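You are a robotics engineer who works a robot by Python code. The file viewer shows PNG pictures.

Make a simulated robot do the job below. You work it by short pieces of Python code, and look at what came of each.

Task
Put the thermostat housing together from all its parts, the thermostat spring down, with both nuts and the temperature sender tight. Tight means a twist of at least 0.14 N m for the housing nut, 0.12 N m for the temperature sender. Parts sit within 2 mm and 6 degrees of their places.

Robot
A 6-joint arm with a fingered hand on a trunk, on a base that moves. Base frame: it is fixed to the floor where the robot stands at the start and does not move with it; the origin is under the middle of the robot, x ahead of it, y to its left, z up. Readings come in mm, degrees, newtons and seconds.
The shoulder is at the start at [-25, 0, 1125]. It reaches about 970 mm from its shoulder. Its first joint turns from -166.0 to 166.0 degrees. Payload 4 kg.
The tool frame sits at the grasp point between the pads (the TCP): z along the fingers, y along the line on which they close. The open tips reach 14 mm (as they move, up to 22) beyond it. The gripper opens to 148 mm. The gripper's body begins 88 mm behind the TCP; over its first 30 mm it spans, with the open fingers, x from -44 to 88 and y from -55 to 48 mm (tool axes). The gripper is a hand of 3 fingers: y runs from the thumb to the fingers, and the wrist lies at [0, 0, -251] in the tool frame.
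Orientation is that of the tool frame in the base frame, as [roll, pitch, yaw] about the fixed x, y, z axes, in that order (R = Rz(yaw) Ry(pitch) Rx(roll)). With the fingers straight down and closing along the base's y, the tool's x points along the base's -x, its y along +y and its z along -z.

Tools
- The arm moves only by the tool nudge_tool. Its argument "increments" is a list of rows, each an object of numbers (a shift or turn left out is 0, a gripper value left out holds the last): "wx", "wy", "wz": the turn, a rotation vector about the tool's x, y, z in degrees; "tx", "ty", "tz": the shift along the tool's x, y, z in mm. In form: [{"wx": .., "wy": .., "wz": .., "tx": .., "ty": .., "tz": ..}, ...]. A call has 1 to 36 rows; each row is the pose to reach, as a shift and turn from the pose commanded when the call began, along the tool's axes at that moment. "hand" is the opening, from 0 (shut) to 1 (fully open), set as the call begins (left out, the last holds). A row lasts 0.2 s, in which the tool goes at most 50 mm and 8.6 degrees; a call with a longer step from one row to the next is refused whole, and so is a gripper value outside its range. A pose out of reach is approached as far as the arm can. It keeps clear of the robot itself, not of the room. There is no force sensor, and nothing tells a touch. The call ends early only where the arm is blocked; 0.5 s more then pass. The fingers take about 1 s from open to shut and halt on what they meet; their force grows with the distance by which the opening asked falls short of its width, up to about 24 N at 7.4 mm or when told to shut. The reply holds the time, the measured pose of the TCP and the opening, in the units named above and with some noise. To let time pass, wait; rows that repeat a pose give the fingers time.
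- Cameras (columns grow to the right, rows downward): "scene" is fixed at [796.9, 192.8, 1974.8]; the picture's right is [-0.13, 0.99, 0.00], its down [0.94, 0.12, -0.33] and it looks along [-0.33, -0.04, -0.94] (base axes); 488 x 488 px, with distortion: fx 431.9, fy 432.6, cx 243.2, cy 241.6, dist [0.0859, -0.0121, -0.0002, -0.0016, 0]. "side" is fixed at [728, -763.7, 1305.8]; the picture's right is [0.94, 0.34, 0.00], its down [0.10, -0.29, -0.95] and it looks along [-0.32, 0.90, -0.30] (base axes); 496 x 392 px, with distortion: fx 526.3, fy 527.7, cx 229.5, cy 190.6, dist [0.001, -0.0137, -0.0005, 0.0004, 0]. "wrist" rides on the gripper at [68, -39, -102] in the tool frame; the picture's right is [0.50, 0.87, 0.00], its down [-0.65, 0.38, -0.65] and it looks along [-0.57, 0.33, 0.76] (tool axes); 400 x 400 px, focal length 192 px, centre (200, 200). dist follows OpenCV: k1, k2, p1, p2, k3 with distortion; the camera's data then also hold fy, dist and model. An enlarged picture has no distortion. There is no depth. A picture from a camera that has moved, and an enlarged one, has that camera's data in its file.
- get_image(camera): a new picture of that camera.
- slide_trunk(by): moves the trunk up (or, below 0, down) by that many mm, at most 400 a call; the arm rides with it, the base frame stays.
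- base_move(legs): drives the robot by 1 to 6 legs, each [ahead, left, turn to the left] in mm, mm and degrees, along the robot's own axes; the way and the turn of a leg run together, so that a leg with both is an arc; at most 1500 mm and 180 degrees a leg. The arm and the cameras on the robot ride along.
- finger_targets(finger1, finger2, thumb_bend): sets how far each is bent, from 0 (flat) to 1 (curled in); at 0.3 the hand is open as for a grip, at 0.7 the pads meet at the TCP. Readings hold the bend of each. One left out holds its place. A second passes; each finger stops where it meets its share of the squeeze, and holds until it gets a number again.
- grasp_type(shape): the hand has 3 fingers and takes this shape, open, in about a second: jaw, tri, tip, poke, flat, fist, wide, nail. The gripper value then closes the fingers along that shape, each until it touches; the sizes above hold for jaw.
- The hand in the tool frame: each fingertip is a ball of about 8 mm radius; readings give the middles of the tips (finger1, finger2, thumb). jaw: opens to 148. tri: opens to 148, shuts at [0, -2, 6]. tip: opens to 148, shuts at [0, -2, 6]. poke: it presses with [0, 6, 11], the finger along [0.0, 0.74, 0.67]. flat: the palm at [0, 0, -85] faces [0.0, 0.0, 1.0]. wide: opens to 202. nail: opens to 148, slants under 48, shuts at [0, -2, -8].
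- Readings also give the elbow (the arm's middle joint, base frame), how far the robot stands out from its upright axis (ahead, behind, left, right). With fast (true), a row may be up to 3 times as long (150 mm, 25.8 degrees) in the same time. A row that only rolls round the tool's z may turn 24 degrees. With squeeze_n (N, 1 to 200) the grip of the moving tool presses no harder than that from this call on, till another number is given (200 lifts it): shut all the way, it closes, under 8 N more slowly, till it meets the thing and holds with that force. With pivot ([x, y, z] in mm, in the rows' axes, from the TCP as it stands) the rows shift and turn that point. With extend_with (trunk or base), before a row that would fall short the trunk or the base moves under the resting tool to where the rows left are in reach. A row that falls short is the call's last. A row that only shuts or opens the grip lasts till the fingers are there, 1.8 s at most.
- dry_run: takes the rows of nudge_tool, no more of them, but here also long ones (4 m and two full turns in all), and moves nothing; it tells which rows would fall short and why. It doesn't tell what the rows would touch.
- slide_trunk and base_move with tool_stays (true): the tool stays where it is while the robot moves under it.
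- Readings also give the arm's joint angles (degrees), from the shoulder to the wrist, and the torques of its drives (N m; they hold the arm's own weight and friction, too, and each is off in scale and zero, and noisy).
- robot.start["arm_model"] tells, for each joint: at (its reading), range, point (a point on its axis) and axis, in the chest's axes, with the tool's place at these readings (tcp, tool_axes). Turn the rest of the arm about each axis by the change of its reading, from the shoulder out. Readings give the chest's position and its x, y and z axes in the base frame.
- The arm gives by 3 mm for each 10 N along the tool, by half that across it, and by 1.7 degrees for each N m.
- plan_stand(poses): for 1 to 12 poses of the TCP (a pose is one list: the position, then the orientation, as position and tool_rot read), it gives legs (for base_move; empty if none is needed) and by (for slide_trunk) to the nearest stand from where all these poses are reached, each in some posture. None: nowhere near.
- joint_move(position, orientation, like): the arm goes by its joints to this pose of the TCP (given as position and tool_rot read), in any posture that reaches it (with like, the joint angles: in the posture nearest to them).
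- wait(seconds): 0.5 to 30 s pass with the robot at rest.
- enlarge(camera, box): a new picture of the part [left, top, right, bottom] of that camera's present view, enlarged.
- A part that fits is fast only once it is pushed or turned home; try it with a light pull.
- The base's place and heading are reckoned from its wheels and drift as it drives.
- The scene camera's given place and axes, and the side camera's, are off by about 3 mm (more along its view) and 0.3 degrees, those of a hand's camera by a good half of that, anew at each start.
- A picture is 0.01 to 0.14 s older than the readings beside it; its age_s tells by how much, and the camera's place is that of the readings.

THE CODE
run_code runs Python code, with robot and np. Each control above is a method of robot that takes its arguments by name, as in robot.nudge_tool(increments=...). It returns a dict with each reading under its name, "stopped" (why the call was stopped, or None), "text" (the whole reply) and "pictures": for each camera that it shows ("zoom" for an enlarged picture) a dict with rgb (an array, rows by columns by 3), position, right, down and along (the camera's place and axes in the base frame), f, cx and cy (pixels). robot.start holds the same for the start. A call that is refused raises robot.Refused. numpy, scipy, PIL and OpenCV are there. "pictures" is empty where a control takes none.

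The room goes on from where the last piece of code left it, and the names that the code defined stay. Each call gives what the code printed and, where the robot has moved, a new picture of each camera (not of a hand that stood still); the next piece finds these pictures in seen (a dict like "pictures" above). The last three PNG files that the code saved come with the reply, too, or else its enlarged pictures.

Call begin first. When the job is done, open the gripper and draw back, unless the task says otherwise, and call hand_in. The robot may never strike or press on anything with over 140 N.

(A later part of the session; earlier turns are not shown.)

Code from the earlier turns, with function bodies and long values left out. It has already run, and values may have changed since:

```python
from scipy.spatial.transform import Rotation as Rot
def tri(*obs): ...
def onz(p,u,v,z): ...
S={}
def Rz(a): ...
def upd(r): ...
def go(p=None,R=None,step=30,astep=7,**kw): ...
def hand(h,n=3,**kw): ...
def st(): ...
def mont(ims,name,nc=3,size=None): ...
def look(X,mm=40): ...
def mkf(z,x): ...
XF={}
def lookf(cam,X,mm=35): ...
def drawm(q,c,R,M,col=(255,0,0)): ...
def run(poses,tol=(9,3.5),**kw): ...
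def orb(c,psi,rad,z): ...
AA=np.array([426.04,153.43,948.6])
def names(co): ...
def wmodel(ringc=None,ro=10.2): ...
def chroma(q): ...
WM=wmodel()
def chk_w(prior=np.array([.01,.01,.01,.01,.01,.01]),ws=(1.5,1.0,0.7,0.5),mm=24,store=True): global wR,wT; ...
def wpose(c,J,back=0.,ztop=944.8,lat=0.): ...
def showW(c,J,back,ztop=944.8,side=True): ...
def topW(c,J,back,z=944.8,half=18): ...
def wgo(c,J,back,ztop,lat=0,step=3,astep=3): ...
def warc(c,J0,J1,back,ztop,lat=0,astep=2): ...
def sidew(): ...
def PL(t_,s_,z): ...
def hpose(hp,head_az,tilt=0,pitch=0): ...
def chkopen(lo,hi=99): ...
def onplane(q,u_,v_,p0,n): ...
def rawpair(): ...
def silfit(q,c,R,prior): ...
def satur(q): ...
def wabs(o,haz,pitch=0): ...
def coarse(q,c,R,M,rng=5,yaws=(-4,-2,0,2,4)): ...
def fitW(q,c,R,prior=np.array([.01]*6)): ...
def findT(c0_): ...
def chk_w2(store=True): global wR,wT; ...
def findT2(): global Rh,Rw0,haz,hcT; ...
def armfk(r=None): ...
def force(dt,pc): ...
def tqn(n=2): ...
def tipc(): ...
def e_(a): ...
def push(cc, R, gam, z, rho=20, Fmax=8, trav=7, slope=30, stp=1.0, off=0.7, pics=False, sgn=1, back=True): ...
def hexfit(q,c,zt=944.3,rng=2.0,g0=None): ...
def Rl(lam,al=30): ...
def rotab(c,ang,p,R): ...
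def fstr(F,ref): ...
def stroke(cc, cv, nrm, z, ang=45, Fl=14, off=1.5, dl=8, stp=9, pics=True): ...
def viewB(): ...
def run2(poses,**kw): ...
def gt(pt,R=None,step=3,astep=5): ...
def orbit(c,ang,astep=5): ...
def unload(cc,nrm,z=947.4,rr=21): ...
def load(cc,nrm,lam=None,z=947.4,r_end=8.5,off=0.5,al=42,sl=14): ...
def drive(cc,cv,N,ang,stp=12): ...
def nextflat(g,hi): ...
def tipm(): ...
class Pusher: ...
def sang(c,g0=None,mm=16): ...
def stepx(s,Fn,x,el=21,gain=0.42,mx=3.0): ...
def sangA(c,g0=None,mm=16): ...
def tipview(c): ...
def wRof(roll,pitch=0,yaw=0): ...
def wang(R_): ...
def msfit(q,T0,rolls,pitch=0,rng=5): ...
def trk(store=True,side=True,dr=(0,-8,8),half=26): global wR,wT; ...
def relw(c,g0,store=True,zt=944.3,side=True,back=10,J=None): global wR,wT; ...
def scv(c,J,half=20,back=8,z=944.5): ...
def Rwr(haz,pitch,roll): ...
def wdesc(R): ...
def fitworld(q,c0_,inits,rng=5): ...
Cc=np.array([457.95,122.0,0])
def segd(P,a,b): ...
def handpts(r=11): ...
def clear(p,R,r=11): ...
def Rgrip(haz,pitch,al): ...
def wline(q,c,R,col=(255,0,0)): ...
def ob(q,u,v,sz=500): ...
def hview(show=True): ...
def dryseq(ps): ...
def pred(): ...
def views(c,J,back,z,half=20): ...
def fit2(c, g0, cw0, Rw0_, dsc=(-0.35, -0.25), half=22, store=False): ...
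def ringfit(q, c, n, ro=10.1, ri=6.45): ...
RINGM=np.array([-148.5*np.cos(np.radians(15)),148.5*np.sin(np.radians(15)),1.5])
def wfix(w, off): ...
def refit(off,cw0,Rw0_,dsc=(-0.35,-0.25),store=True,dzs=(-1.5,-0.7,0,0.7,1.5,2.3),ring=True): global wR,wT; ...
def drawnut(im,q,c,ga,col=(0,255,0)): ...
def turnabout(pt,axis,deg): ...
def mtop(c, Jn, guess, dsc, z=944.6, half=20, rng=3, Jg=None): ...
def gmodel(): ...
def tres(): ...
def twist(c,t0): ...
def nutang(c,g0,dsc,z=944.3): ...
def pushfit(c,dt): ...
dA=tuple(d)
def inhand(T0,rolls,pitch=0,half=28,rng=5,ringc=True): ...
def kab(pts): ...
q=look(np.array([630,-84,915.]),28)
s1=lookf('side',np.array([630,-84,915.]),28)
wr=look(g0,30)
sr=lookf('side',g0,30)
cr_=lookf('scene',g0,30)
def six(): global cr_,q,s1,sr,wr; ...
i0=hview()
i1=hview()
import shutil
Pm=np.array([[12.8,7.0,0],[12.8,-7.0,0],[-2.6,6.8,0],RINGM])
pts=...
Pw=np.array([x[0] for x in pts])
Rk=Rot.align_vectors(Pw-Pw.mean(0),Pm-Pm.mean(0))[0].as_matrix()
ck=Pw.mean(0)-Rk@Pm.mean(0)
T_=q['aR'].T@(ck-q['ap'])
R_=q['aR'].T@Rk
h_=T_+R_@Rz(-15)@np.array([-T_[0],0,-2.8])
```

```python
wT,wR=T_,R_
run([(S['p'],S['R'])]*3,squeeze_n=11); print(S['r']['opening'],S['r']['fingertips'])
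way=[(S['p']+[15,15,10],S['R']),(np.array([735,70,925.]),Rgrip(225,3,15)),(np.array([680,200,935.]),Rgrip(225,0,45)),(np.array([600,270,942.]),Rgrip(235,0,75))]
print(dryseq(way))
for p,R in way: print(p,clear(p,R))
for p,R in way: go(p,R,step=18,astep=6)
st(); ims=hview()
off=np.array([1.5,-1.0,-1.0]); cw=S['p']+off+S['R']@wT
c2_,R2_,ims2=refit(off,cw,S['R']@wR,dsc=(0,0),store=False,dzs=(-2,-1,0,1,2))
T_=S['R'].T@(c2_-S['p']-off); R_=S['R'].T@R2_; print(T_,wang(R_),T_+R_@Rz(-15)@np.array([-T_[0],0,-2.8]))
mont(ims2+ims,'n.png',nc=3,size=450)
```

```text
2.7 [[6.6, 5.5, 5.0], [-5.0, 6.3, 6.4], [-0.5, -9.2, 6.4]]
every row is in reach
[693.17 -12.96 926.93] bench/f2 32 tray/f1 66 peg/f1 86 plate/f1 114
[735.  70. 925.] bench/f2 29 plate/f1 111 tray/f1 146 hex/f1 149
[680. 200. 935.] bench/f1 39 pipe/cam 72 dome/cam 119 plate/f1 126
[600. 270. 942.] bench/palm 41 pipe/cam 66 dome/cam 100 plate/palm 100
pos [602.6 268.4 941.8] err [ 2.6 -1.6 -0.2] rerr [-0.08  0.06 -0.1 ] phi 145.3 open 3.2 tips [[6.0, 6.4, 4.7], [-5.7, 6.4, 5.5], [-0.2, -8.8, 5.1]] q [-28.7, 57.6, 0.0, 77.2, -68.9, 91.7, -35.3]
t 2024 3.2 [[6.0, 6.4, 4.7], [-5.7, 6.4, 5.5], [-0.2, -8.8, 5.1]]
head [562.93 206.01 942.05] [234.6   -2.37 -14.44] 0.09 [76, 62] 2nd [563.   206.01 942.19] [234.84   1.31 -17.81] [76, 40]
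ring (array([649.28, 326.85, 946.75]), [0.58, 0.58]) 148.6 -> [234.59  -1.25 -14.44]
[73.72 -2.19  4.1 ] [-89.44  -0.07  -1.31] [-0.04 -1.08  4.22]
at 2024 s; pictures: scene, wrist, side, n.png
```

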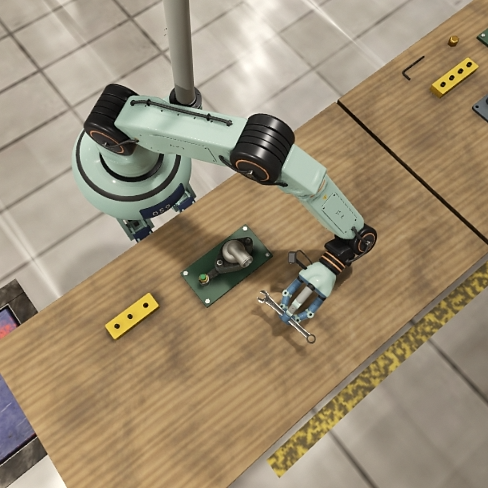

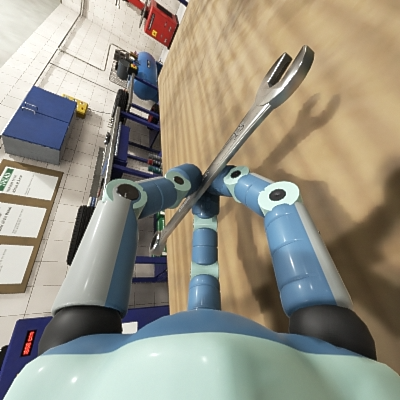

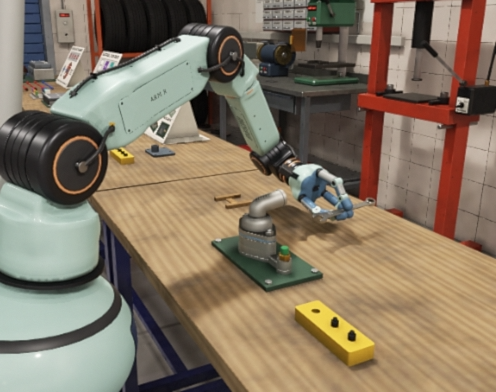

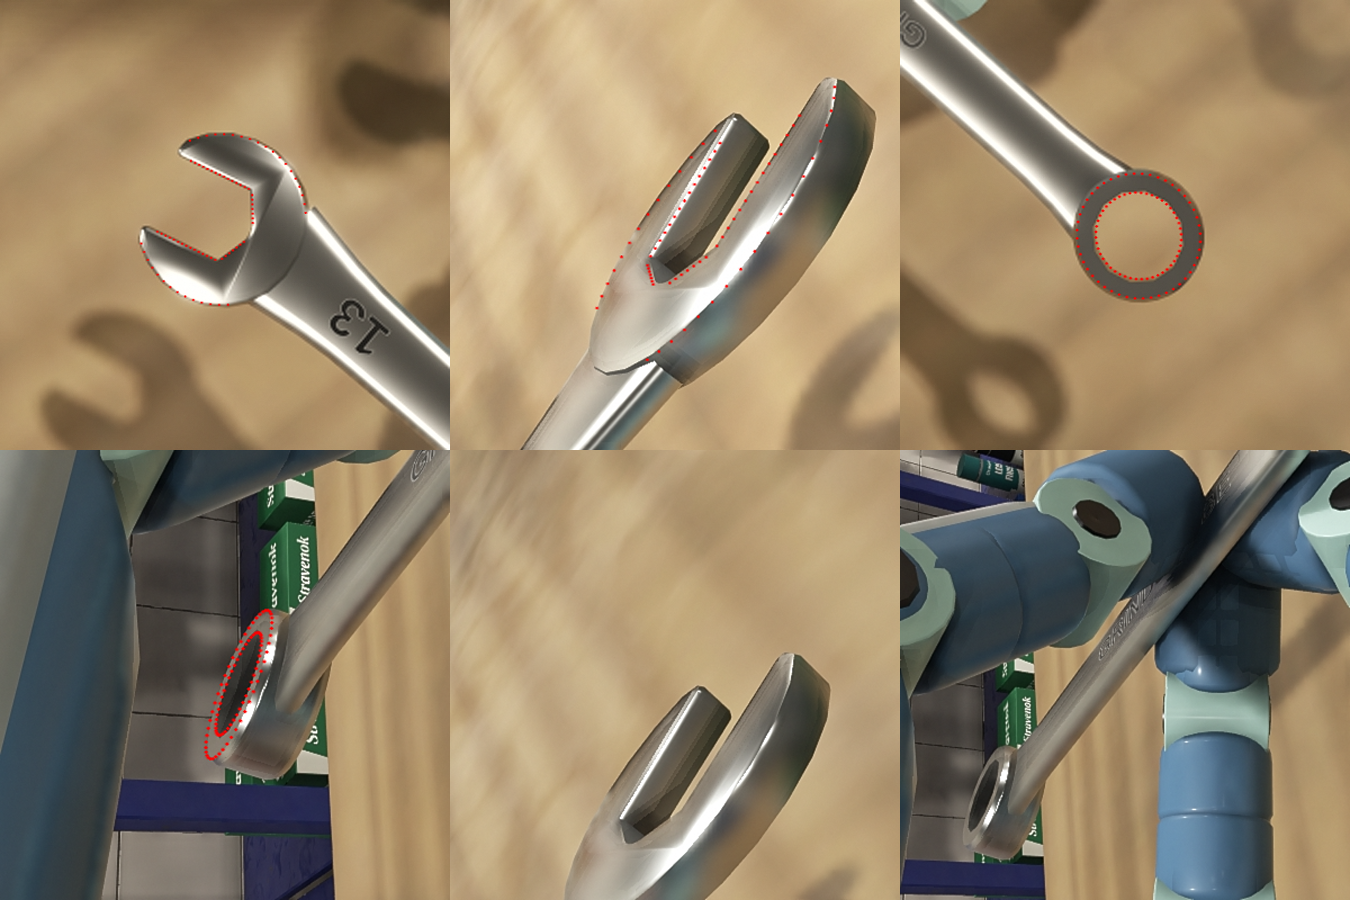

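```python
wT=T_; wRtrue=R_; wR=wRof(-86.5,-0.07,-1.31)
JA=-77.2; OFFW=np.array([1.9,-1.9,-1.0])
print(onz(mkf(robot.start['pictures']['scene'],XF['scene']),343,220,886))
way=[(orb(Cc,65,175,948),Rgrip(247,0,80)),wpose(AA,JA,32,956),wpose(AA,JA,19,949.5)]
print(dryseq(way+[wpose(AA,JA-d,0,944.7) for d in (0,20,40,55)]))
for p,R in way+[wpose(AA,JA-d,0,944.7) for d in (0,20,40,55)]: print(p,clear(p,R))
go(*way[0],step=18,astep=6); go(*way[1],step=15,astep=5); go(*way[2],step=5)
ims=hview(); st()
q,im=scv(AA,JA,20,9,944.5)
mont([im,ims[0],lookf('side',np.array([300,250,920.]),220)['rgb']],'n.png',nc=3,size=600)
```

```text
[313.55 401.67 886.  ]
every row is in reach
[531.91 280.6  948.  ] bench/palm 38 plate/f1 65 pipe/cam 87 flange/cam 89
[414.79 263.22 953.39] bench/wrist 26 plate/f1 51 flange/f1 69 dome/f1 92
[417.67 250.55 946.89] bench/wrist 19 plate/f1 39 flange/f1 56 dome/f1 80
[421.88 232.02 942.09] bench/wrist 14 plate/f1 29 flange/f1 37 dome/f1 61
[448.25 228.17 942.09] bench/wrist 14 plate/f1 27 flange/f1 36 dome/f1 54
[471.71 215.53 942.09] bench/wrist 14 plate/f1 25 flange/f1 36 pipe/th 40
[485.67 201.17 942.09] bench/wrist 14 plate/f1 24 pipe/th 25 flange/f1 26
t 2029 2.9 [[6.0, 6.4, 4.7], [-4.0, 5.8, 6.7], [-0.4, -8.2, 6.8]]
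pos [419.  250.8 945.5] err [ 1.33  0.25 -1.39] rerr [-0.1   0.    0.05] phi -160.2 open 2.9 tips [[6.0, 6.4, 4.7], [-4.0, 5.8, 6.7], [-0.4, -8.2, 6.8]] q [-52.4, 52.6, 0.0, 113.2, -82.0, 93.8, -9.8]
at 2029 s; pictures: scene, wrist, side, n.png
```

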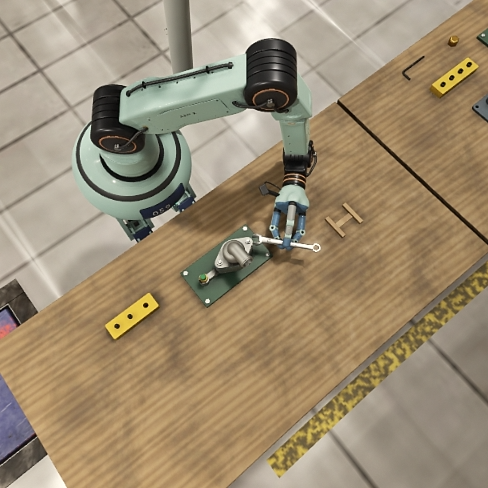

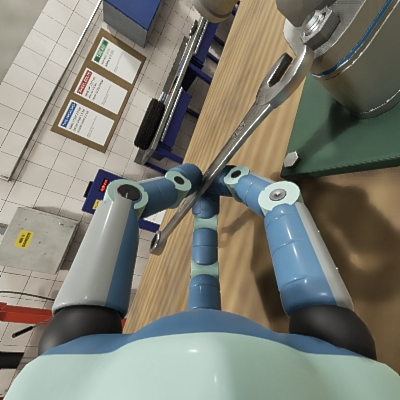

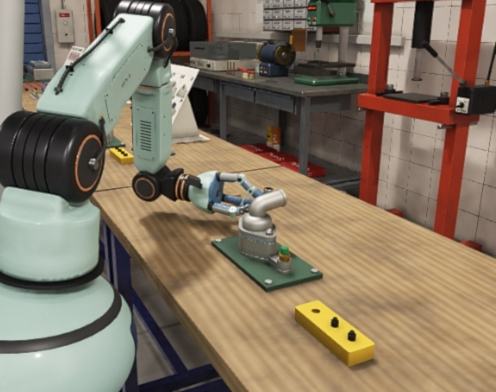

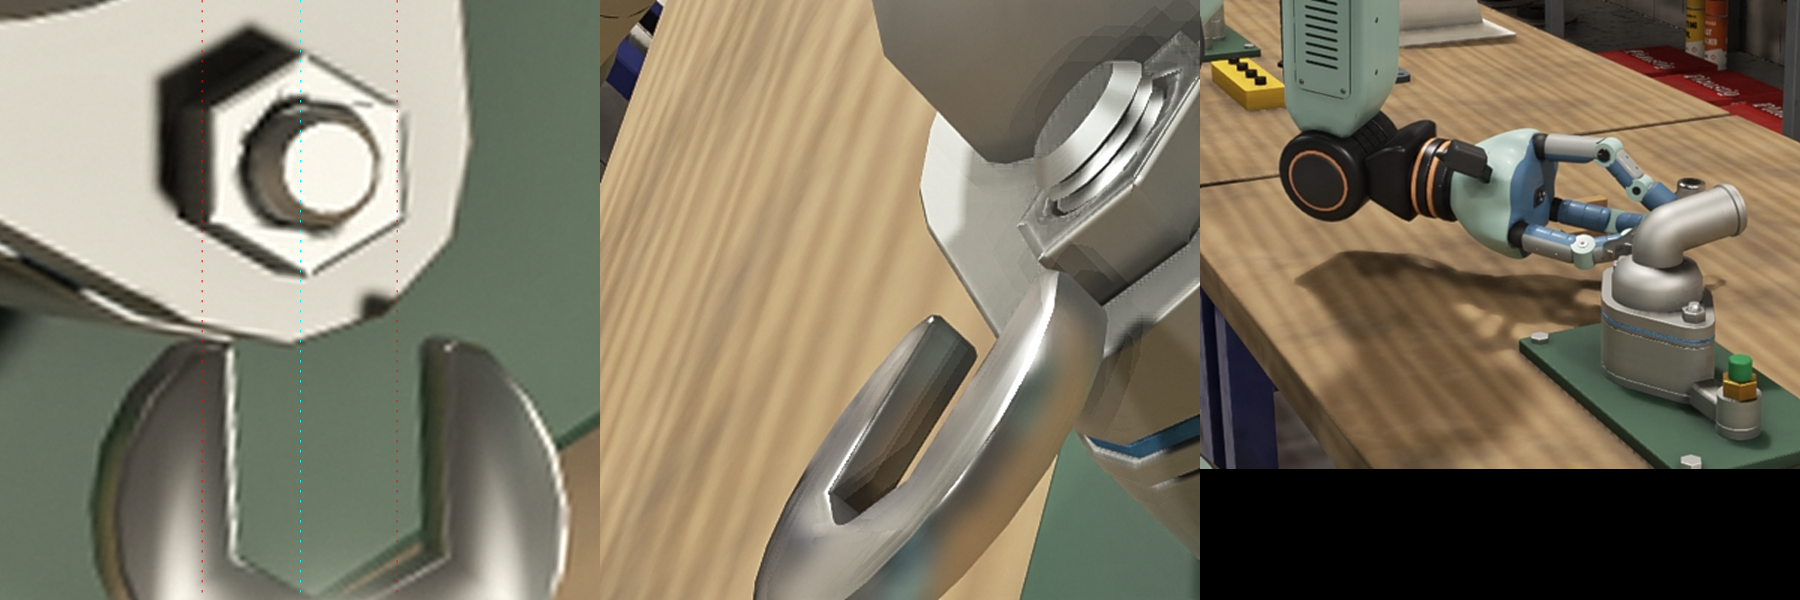

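```python
go(S['p']+[0,0,-1.6]+4.8*e_(JA)+1.0*e_(JA+90),S['R'],step=2)
m=mtop(AA,JA,AA-18.5*e_(JA),dA); ims=[m['im']]
for it in range(3):
    if abs(m['tiplat']+0.05)<0.35 or m['n']<45: break
    go(S['p']+0.6*m['tiplat']*e_(JA-90),S['R'],step=1.5)
    m=mtop(AA,JA,m['c'],dA); ims.append(m['im'])
q,im=scv(AA,JA,20,7,944.5)
mont([im,ims[-1]]+hview(),'n.png',nc=2,size=600); st()
```

```text
t 2029.7 back 13.99 nut-left -1.12 tip-left 1.01 dJ 1.0 n 56 e 0.08 open 2.9
t 2030.4 back 14.26 nut-left 0.38 tip-left -0.48 dJ 0.8 n 60 e 0.10 open 2.9
t 2031.1 back 14.12 nut-left -0.58 tip-left 0.54 dJ 0.1 n 61 e 0.07 open 2.9
t 2031.8 back 14.36 nut-left 1.13 tip-left -1.15 dJ -0.2 n 62 e 0.07 open 2.2
t 2032 2.2 [[6.0, 6.4, 4.7], [-4.0, 5.8, 6.7], [-0.4, -8.2, 6.8]]
pos [419.8 244.5 944. ] err [ 0.72 -1.44 -1.29] rerr [-0.1   0.    0.05] phi -160.2 open 2.2 tips [[6.0, 6.4, 4.7], [-4.0, 5.8, 6.7], [-0.4, -8.2, 6.8]] q [-52.2, 52.6, 0.0, 114.3, -82.1, 93.7, -8.8]
at 2032 s; pictures: scene, wrist, side, n.png
```

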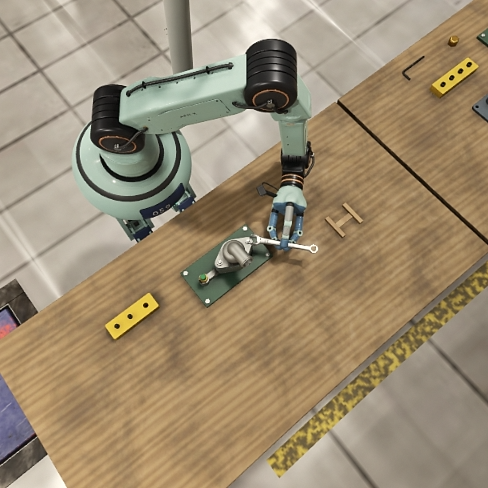

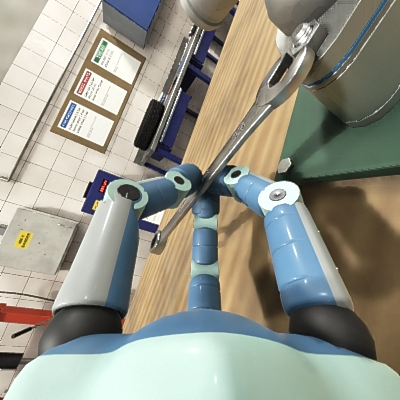

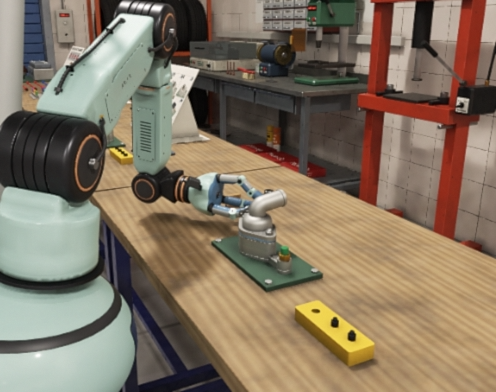

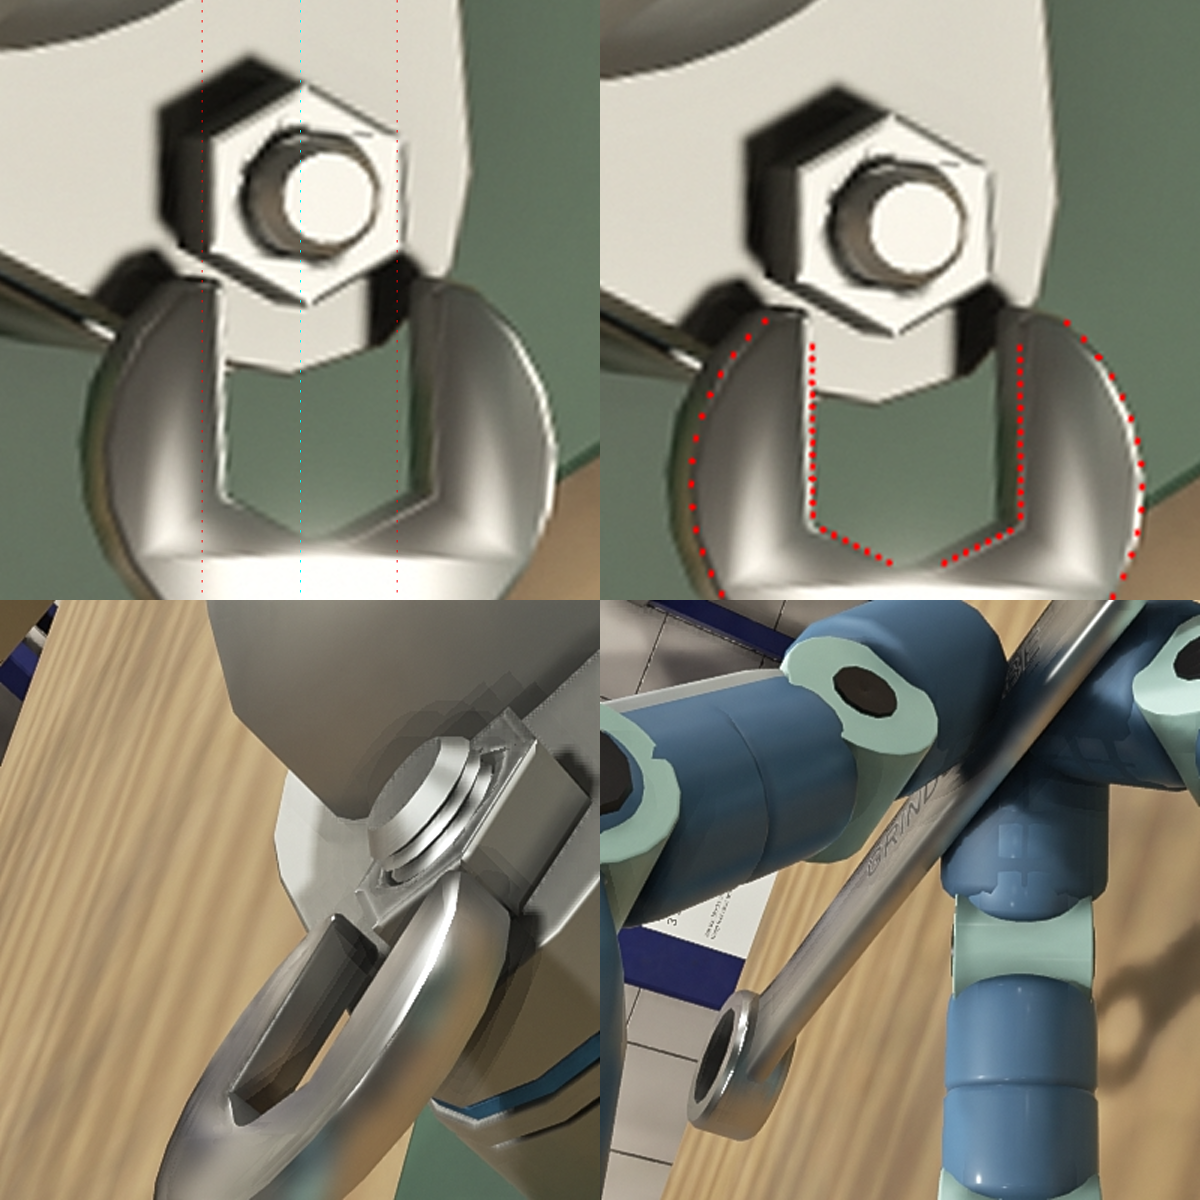

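```python
ims=[]; t0=tres(); dz=-0.7
for it in range(9):
    b0=m['back']; tl=m['tiplat']
    if b0<2.2: break
    if b0>12.3: d=1.6 if abs(tl)<0.45 else 0.4
    else: d=min(4.0,b0-1.4)
    go(S['p']+d*e_(JA)+(0.6 if b0>12.3 else 0.3)*np.clip(tl,-1.5,1.5)*e_(JA-90)+[0,0,dz],S['R'],step=2); dz=0
    m=mtop(AA,JA,m['c']+0.8*d*e_(JA),dA); ims.append(m['im']); x=pushfit(AA,tres()-t0)[0]; print('   ',x,S['r']['fingertips'])
    if m['n']<40 or x[1]<-3 or (d>2 and b0-m['back']<0.4*d): print('check'); break
mont(ims[-4:]+hview(),'n.png',nc=3,size=500)
```

```text
t 2032.5 back 14.30 nut-left -0.20 tip-left 0.19 dJ -0.1 n 62 e 0.09 open 2.2
    [-0.05 -0.01  0.  ] [[6.0, 6.4, 4.7], [-4.0, 5.8, 6.7], [-0.4, -8.2, 6.8]]
t 2033.2 back 13.19 nut-left -0.09 tip-left 0.09 dJ -0.3 n 60 e 0.08 open 2.2
    [ 0.21 -0.11  0.1 ] [[6.0, 6.4, 4.7], [-4.0, 5.8, 6.7], [-0.4, -8.2, 6.8]]
t 2033.7 back 11.58 nut-left -0.40 tip-left 0.46 dJ -1.7 n 57 e 0.09 open 2.1
    [-1.35 -0.06  0.13] [[4.1, 5.5, 3.6], [-3.7, 5.7, 5.0], [0.3, -3.7, 2.9]]
t 2034.6 back 7.24 nut-left -0.70 tip-left 0.64 dJ -1.6 n 46 e 0.07 open 2.3
    [-0.28  0.03  0.37] [[4.1, 5.5, 3.6], [-3.5, 3.7, 3.6], [0.0, -4.8, 3.4]]
t 2035.6 back 3.63 nut-left -0.51 tip-left 0.40 dJ -1.1 n 48 e 0.08 open 2.3
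    [-0.2  -0.91  0.08] [[3.7, 4.2, 3.7], [-3.5, 3.7, 3.6], [0.0, -4.8, 3.4]]
t 2036.3 back 1.49 nut-left -0.47 tip-left 0.24 dJ -1.6 n 49 e 0.09 open 2.3
    [ 0.54 -0.89  0.01] [[3.7, 4.2, 3.7], [-3.5, 3.7, 3.6], [0.0, -4.8, 3.4]]
t 2036 2.3 [[3.7, 4.2, 3.7], [-3.5, 3.7, 3.6], [0.0, -4.8, 3.4]]
at 2036 s; pictures: scene, wrist, side, n.png
```

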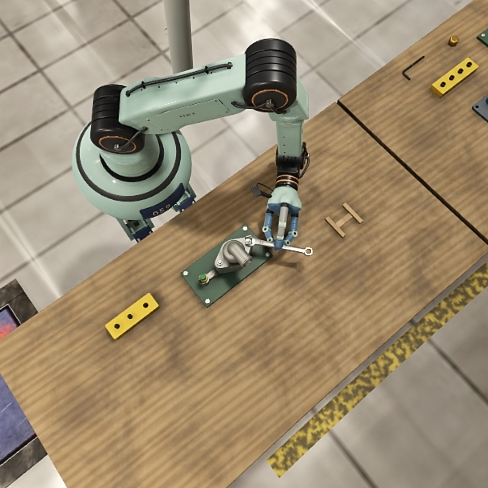

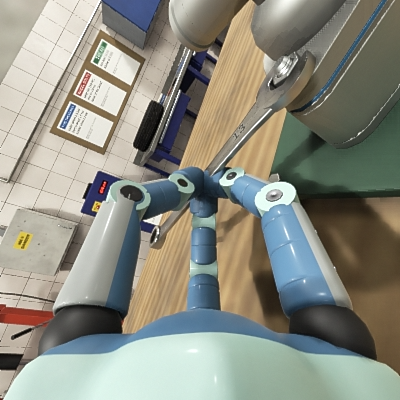

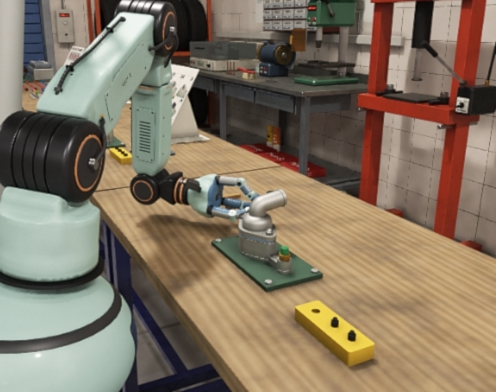

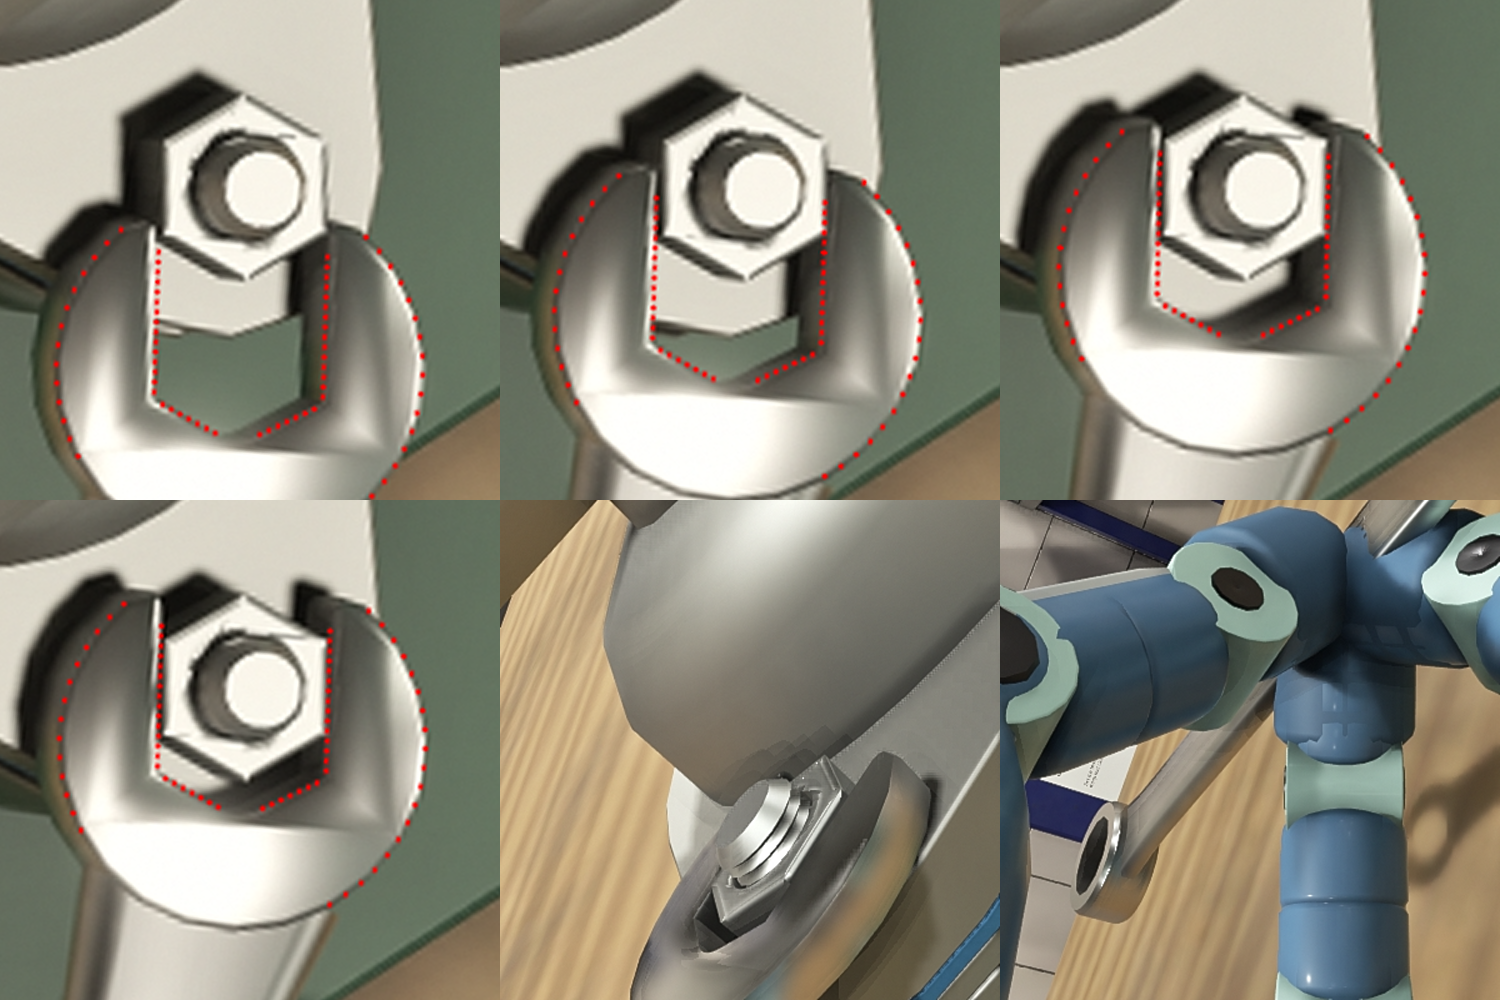

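```python
ccA=np.r_[AA[:2]-np.array([1.0,-0.8]),0]
orbit(ccA,-1.5,astep=1.5); t0=tres(); hand_a=1.5; gA_=42.8
ims=[]; LOGA=[]
for i in range(7):
    orbit(ccA,-3.5,astep=1.8); hand_a+=3.5
    x,T_,res=pushfit(AA,tres()-t0); m=mtop(AA,JA,m['c'],dA,Jg=m['J']-3); gA_,s_,im=nutang(AA,gA_-2,dA); ims.append(m['im']); LOGA.append((hand_a,-m['dJ'],42.8-gA_,T_))
    print('   hand %.1f wrench %.1f nut %.1f T %.2f'%LOGA[-1],x,(tres()-t0).round(2),(S['pm']-S['p']).round(1),S['r']['fingertips'])
    if T_>0.33 or hand_a+m['dJ']>8 or m['back']>4 or m['n']<30: break
mont(ims[-4:]+hview(),'n.png',nc=3,size=500); st()
```

```text
t 2037.4 back 1.44 nut-left -0.58 tip-left 0.05 dJ -3.8 n 41 e 0.10 open 2.4
   hand 5.0 wrench 3.8 nut 3.2 T 0.19 [2.37 0.06 0.12] [ 1.07 -0.15  0.03 -0.11 -0.02  0.06 -0.01] [ 1.1 -0.  -0.1] [[3.7, 4.2, 3.7], [-3.5, 3.7, 3.6], [0.0, -4.8, 3.4]]
t 2038.1 back 1.34 nut-left -0.52 tip-left -0.70 dJ -8.5 n 52 e 0.06 open 2.4
   hand 8.5 wrench 8.5 nut 6.2 T 0.14 [ 1.74 -0.39  0.12] [ 0.86 -0.18  0.23  0.1   0.09  0.06 -0.02] [-0.3  0.7  0.1] [[3.7, 4.2, 3.7], [-3.5, 3.7, 3.6], [0.0, -4.8, 3.4]]
t 2038.8 back 1.44 nut-left -0.50 tip-left -1.19 dJ -12.0 n 45 e 0.08 open 2.4
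   hand 12.0 wrench 12.0 nut 10.0 T 0.23 [ 2.89 -0.71 -0.02] [ 1.5  -0.12  0.2   0.16  0.18  0.06  0.  ] [ 0.8 -0.5 -0.2] [[3.7, 4.2, 3.7], [-3.5, 3.7, 3.6], [0.0, -4.8, 3.4]]
t 2039.5 back 1.39 nut-left -0.49 tip-left -1.63 dJ -15.0 n 38 e 0.07 open 2.4
   hand 15.5 wrench 15.0 nut 13.0 T 0.21 [ 2.57 -0.11 -0.54] [ 1.32 -0.07  0.05 -0.    0.07 -0.1   0.07] [ 0.4  1.2 -1.2] [[3.7, 4.2, 3.7], [-3.5, 3.7, 3.6], [0.0, -4.8, 3.4]]
t 2040.2 back 1.39 nut-left -0.52 tip-left -2.02 dJ -18.1 n 45 e 0.08 open 2.4
   hand 19.0 wrench 18.1 nut 15.2 T 0.22 [ 2.84 -2.23 -0.17] [ 1.53  0.52  0.15  0.88  0.52  0.13 -0.03] [-0.6 -1.2  0.5] [[3.7, 4.2, 3.7], [-3.5, 3.7, 3.6], [0.0, -4.8, 3.4]]
t 2040.8 back 1.39 nut-left -0.50 tip-left -2.55 dJ -21.8 n 48 e 0.10 open 2.4
   hand 22.5 wrench 21.8 nut 19.5 T 0.22 [ 2.78 -0.85 -0.6 ] [ 1.48  0.09  0.15  0.35  0.24 -0.07  0.02] [-0.7  0.1 -1.3] [[3.7, 4.2, 3.7], [-3.5, 3.7, 3.6], [0.0, -4.8, 3.4]]
t 2041.5 back 1.45 nut-left -0.52 tip-left -2.98 dJ -25.4 n 43 e 0.07 open 2.4
   hand 26.0 wrench 25.4 nut 22.5 T 0.25 [ 3.3  -1.91 -0.16] [ 1.81  0.01  0.17  0.62  0.47  0.13 -0.01] [-0.  -1.5 -0.8] [[3.7, 4.2, 3.7], [-3.5, 3.7, 3.6], [0.0, -4.8, 3.4]]
t 2042 2.4 [[3.7, 4.2, 3.7], [-3.5, 3.7, 3.6], [0.0, -4.8, 3.4]]
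pos [456.8 224.3 943.8] err [-0.   -1.49 -0.79] rerr [0.01 0.22 0.05] phi 172.7 open 2.4 tips [[3.7, 4.2, 3.7], [-3.5, 3.7, 3.6], [0.0, -4.8, 3.4]] q [-44.0, 56.3, 0.0, 97.1, -65.8, 100.1, -18.4]
at 2042 s; pictures: scene, wrist, side, n.png
```

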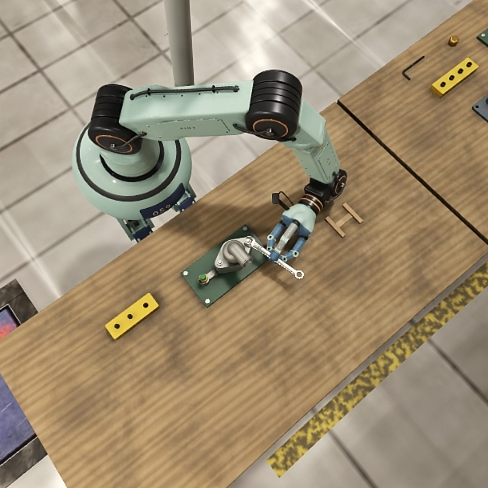

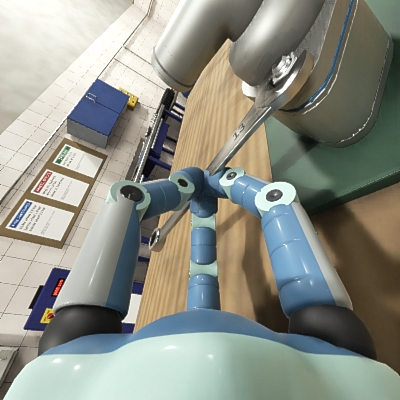

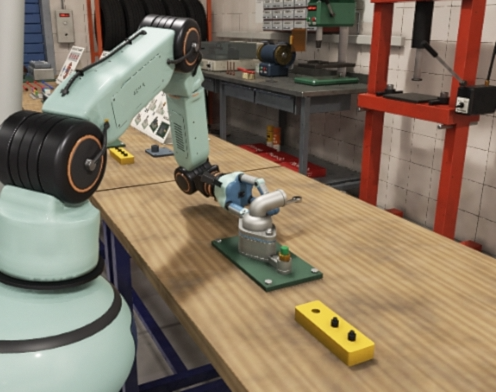

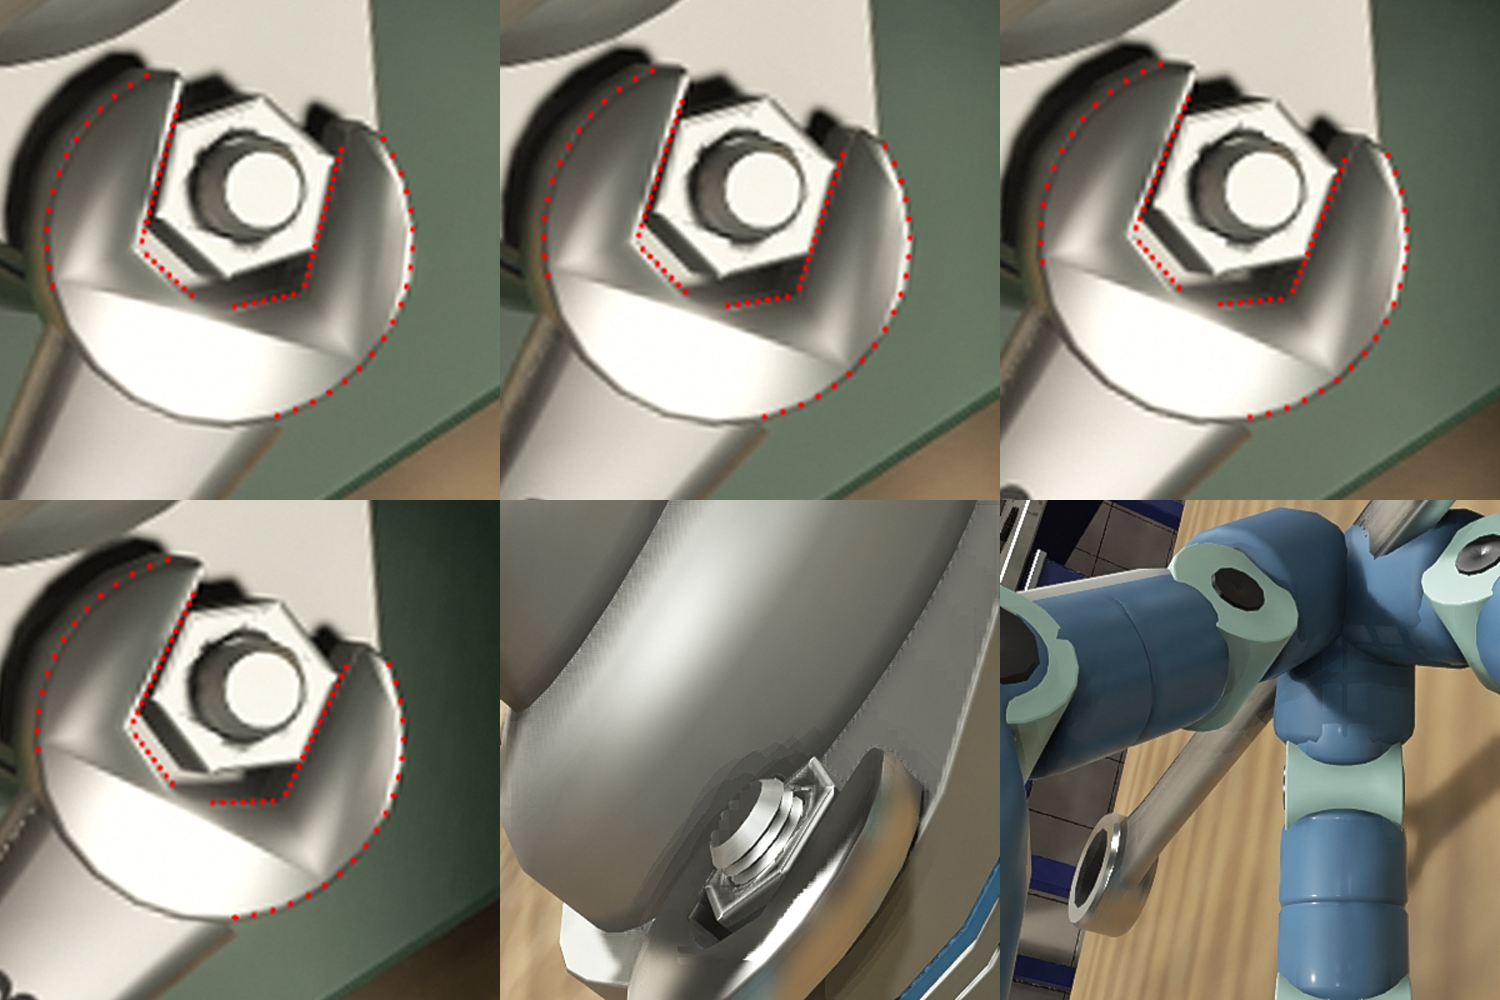

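```python
ims=[]; t0=tres()
for i in range(9):
    p_,R_=rotab(ccA,-3.5,S['p'],S['R']); cl=clear(p_,R_)
    orbit(ccA,-3.5,astep=1.8); hand_a+=3.5
    x,T_,res=pushfit(AA,tres()-t0); m=mtop(AA,JA,m['c'],dA,Jg=m['J']-3); gA_,s_,im=nutang(AA,gA_-2,dA); ims.append(m['im']); LOGA.append((hand_a,-m['dJ'],42.8-gA_,T_))
    print('   hand %.1f wrench %.1f nut %.1f dT %.2f'%LOGA[-1],x,(tres()-t0).round(2),(S['pm']-S['p']).round(1),S['r']['fingertips'],cl[:40])
    if T_>0.27 or hand_a-(42.8-gA_)>7.5 or m['back']>4 or m['n']<25: break
mont(ims[-4:]+hview(),'n.png',nc=3,size=500); st()
```

```text
t 2042.3 back 1.52 nut-left -0.49 tip-left -3.38 dJ -28.5 n 43 e 0.09 open 2.4
   hand 29.5 wrench 28.5 nut 26.5 dT 0.01 [0.18 1.77 0.02] [-0.09 -0.73 -0.07 -0.09 -0.44 -0.15  0.04] [0.4 0.3 0.3] [[3.7, 4.2, 3.7], [-3.5, 3.7, 3.6], [0.0, -4.8, 3.4]] bench/wrist 17 plate/f1 28 flange/f1 37 
t 2043.0 back 1.56 nut-left -0.47 tip-left -3.79 dJ -31.8 n 45 e 0.08 open 2.4
   hand 33.0 wrench 31.8 nut 26.5 dT 0.00 [0.04 2.85 0.41] [ 0.05 -0.69  0.1  -0.76 -0.69 -0.14 -0.01] [0.2 1.  1.2] [[3.7, 4.2, 3.7], [-3.5, 3.7, 3.6], [0.0, -4.8, 3.4]] bench/wrist 17 plate/f1 28 flange/f1 37 
t 2043.9 back 1.57 nut-left -0.43 tip-left -4.26 dJ -35.5 n 48 e 0.07 open 2.4
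   hand 36.5 wrench 35.5 nut 30.0 dT 0.04 [0.49 2.59 0.04] [ 0.27 -0.19  0.03 -0.54 -0.62 -0.21  0.01] [ 0.8  0.5 -1.3] [[3.7, 4.2, 3.7], [-3.5, 3.7, 3.6], [0.0, -4.8, 3.4]] bench/wrist 17 plate/f1 28 flange/f1 37 
t 2044.8 back 1.55 nut-left -0.39 tip-left -4.75 dJ -39.4 n 50 e 0.10 open 2.4
   hand 40.0 wrench 39.4 nut 35.8 dT 0.09 [ 1.15  2.41 -0.76] [ 0.56 -0.84 -0.03 -0.02 -0.5  -0.42  0.08] [ 0.4  1.7 -1.2] [[3.7, 4.2, 3.7], [-3.5, 3.7, 3.6], [0.0, -4.8, 3.4]] bench/wrist 17 plate/f1 27 flange/f1 37 
t 2045.7 back 1.68 nut-left -0.28 tip-left -5.22 dJ -43.9 n 47 e 0.08 open 2.3
   hand 43.5 wrench 43.9 nut 39.5 dT 0.13 [ 1.63  2.55 -0.43] [ 0.79 -0.   -0.02 -0.07 -0.58 -0.33  0.06] [0.5 0.6 0.1] [[3.7, 4.2, 3.7], [-3.5, 3.7, 3.6], [0.0, -4.8, 3.4]] bench/wrist 17 plate/f1 27 pipe/th 35 fl
t 2046.4 back 1.60 nut-left -0.31 tip-left -5.41 dJ -45.4 n 54 e 0.18 open 2.3
   hand 47.0 wrench 45.4 nut 45.5 dT 0.02 [0.32 2.35 0.05] [ 0.26 -0.54  0.04 -0.26 -0.54 -0.22  0.02] [-0.4  0.6 -1.5] [[3.7, 4.2, 3.7], [-3.5, 3.7, 3.6], [0.0, -4.8, 3.4]] bench/wrist 17 plate/f1 27 pipe/th 31 fl
t 2047.1 back 1.58 nut-left -0.48 tip-left -5.46 dJ -47.0 n 64 e 0.17 open 2.3
   hand 50.5 wrench 47.0 nut 45.5 dT 0.05 [0.64 3.09 0.6 ] [ 0.56 -0.56  0.   -0.44 -0.75 -0.16  0.03] [0.2 0.3 0. ] [[3.7, 4.2, 3.7], [-3.5, 3.7, 3.6], [0.0, -4.8, 3.4]] bench/wrist 17 plate/f1 27 pipe/th 28 fl
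t 2048.0 back 1.63 nut-left -0.41 tip-left -5.94 dJ -51.9 n 60 e 0.13 open 2.3
   hand 54.0 wrench 51.9 nut 49.2 dT 0.12 [1.53 2.15 0.11] [ 0.69 -0.88 -0.1   0.4  -0.51 -0.2   0.05] [ 1.2  0.6 -0.4] [[3.7, 4.2, 3.7], [-3.5, 3.7, 3.6], [0.0, -4.8, 3.4]] bench/wrist 17 pipe/th 24 plate/f1 27 fl
t 2048.6 back 1.57 nut-left -0.32 tip-left -6.42 dJ -56.2 n 61 e 0.12 open 2.0
   hand 57.5 wrench 56.2 nut 53.5 dT -0.18 [-2.34  1.94 -0.17] [-0.96 -0.29 -0.12 -0.41 -0.42 -0.26  0.  ] [ 1.7 -0.8 -0.2] [[3.7, 4.2, 3.7], [-3.5, 3.7, 3.6], [0.0, -4.8, 3.4]] bench/wrist 17 pipe/th 21 flange/f1 25 p
t 2049 2.0 [[3.7, 4.2, 3.7], [-3.5, 3.7, 3.6], [0.0, -4.8, 3.4]]
pos [491.2 197.9 944.4] err [ 1.69 -0.75 -0.19] rerr [-0.05  0.08 -0.15] phi 142.1 open 2.0 tips [[3.7, 4.2, 3.7], [-3.5, 3.7, 3.6], [0.0, -4.8, 3.4]] q [-32.2, 63.0, 0.0, 75.4, -49.5, 113.7, -24.4]
at 2049 s; pictures: scene, wrist, side, n.png
```

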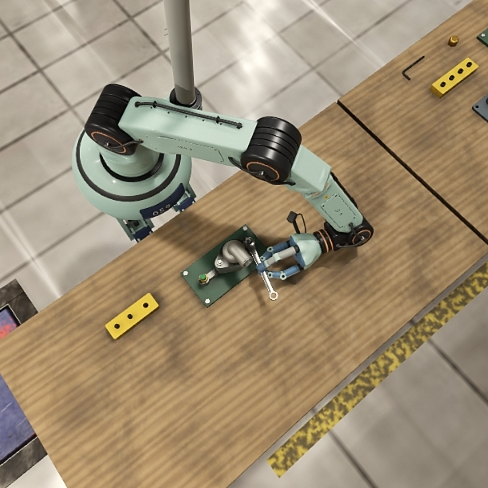

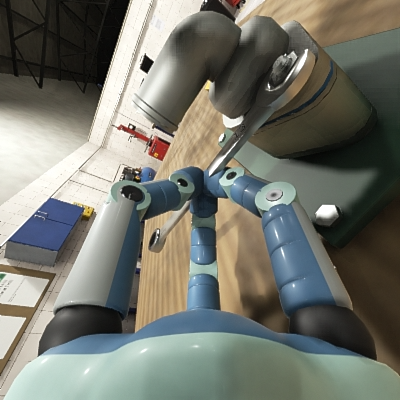

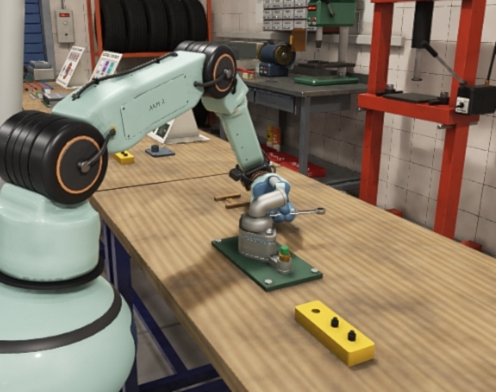

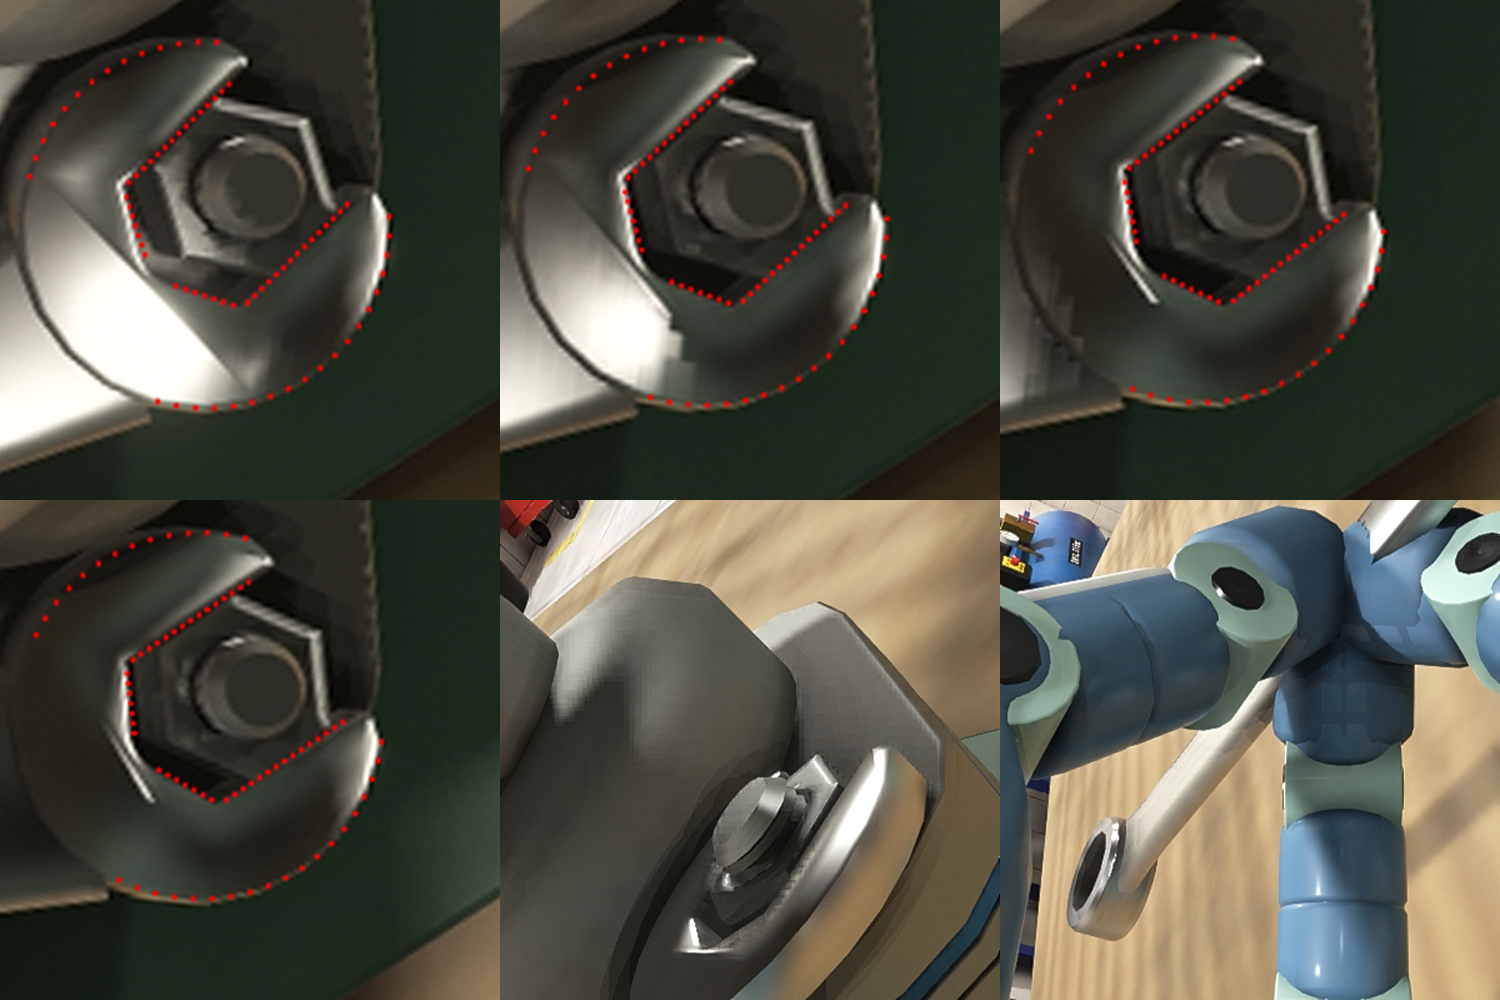

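```python
Jn=-131.4
p1,R1=rotab(ccA,2.5,S['p'],S['R'])
print(dryseq([(p1,R1),(p1-8*e_(Jn),R1),(p1-18*e_(Jn),R1)]))
orbit(ccA,2.5,astep=1.5); t0=tres()
m=mtop(AA,Jn,m['c'],dA,Jg=Jn); ims=[m['im']]
for d in (5,6,6):
    b0=m['back']
    go(S['p']-d*e_(Jn),S['R'],step=2.5)
    m=mtop(AA,Jn,m['c']-0.8*d*e_(Jn),dA,Jg=m['J']); ims.append(m['im']); print(pushfit(AA,tres()-t0)[0],S['r']['joint angles'][5])
    if m['back']-b0<0.45*d or m['n']<30: print('check'); break
gA_,s_,im=nutang(AA,-11,dA); print('nut',gA_)
mont(ims+hview(),'n.png',nc=3,size=500); st()
```

```text
every row is in reach
t 2049.3 back 1.59 nut-left -0.54 tip-left 0.73 dJ 1.4 n 54 e 0.16 open 2.3
t 2050.0 back 6.01 nut-left -0.81 tip-left 0.91 dJ 1.7 n 62 e 0.11 open 2.3
[-0.65  0.28  0.26] 112.9
t 2050.9 back 13.00 nut-left -0.60 tip-left 0.58 dJ 0.2 n 68 e 0.14 open 2.3
[-1.17 -0.38 -0.08] 113.4
t 2051.7 back 18.57 nut-left -0.35 tip-left 0.48 dJ -0.8 n 67 e 0.11 open 2.3
[-0.43 -0.26  0.14] 113.8
nut -11.75
t 2052 2.3 [[3.7, 4.2, 3.7], [-4.0, 3.0, 5.0], [0.0, -4.8, 3.4]]
pos [500.9 212.2 944.7] err [ 2.14 -1.97  0.11] rerr [ 0.03  0.14 -0.15] phi 144.0 open 2.3 tips [[3.7, 4.2, 3.7], [-4.0, 3.0, 5.0], [0.0, -4.8, 3.4]] q [-32.3, 64.1, 0.0, 72.7, -52.4, 113.8, -26.9]
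at 2052 s; pictures: scene, wrist, side, n.png
```

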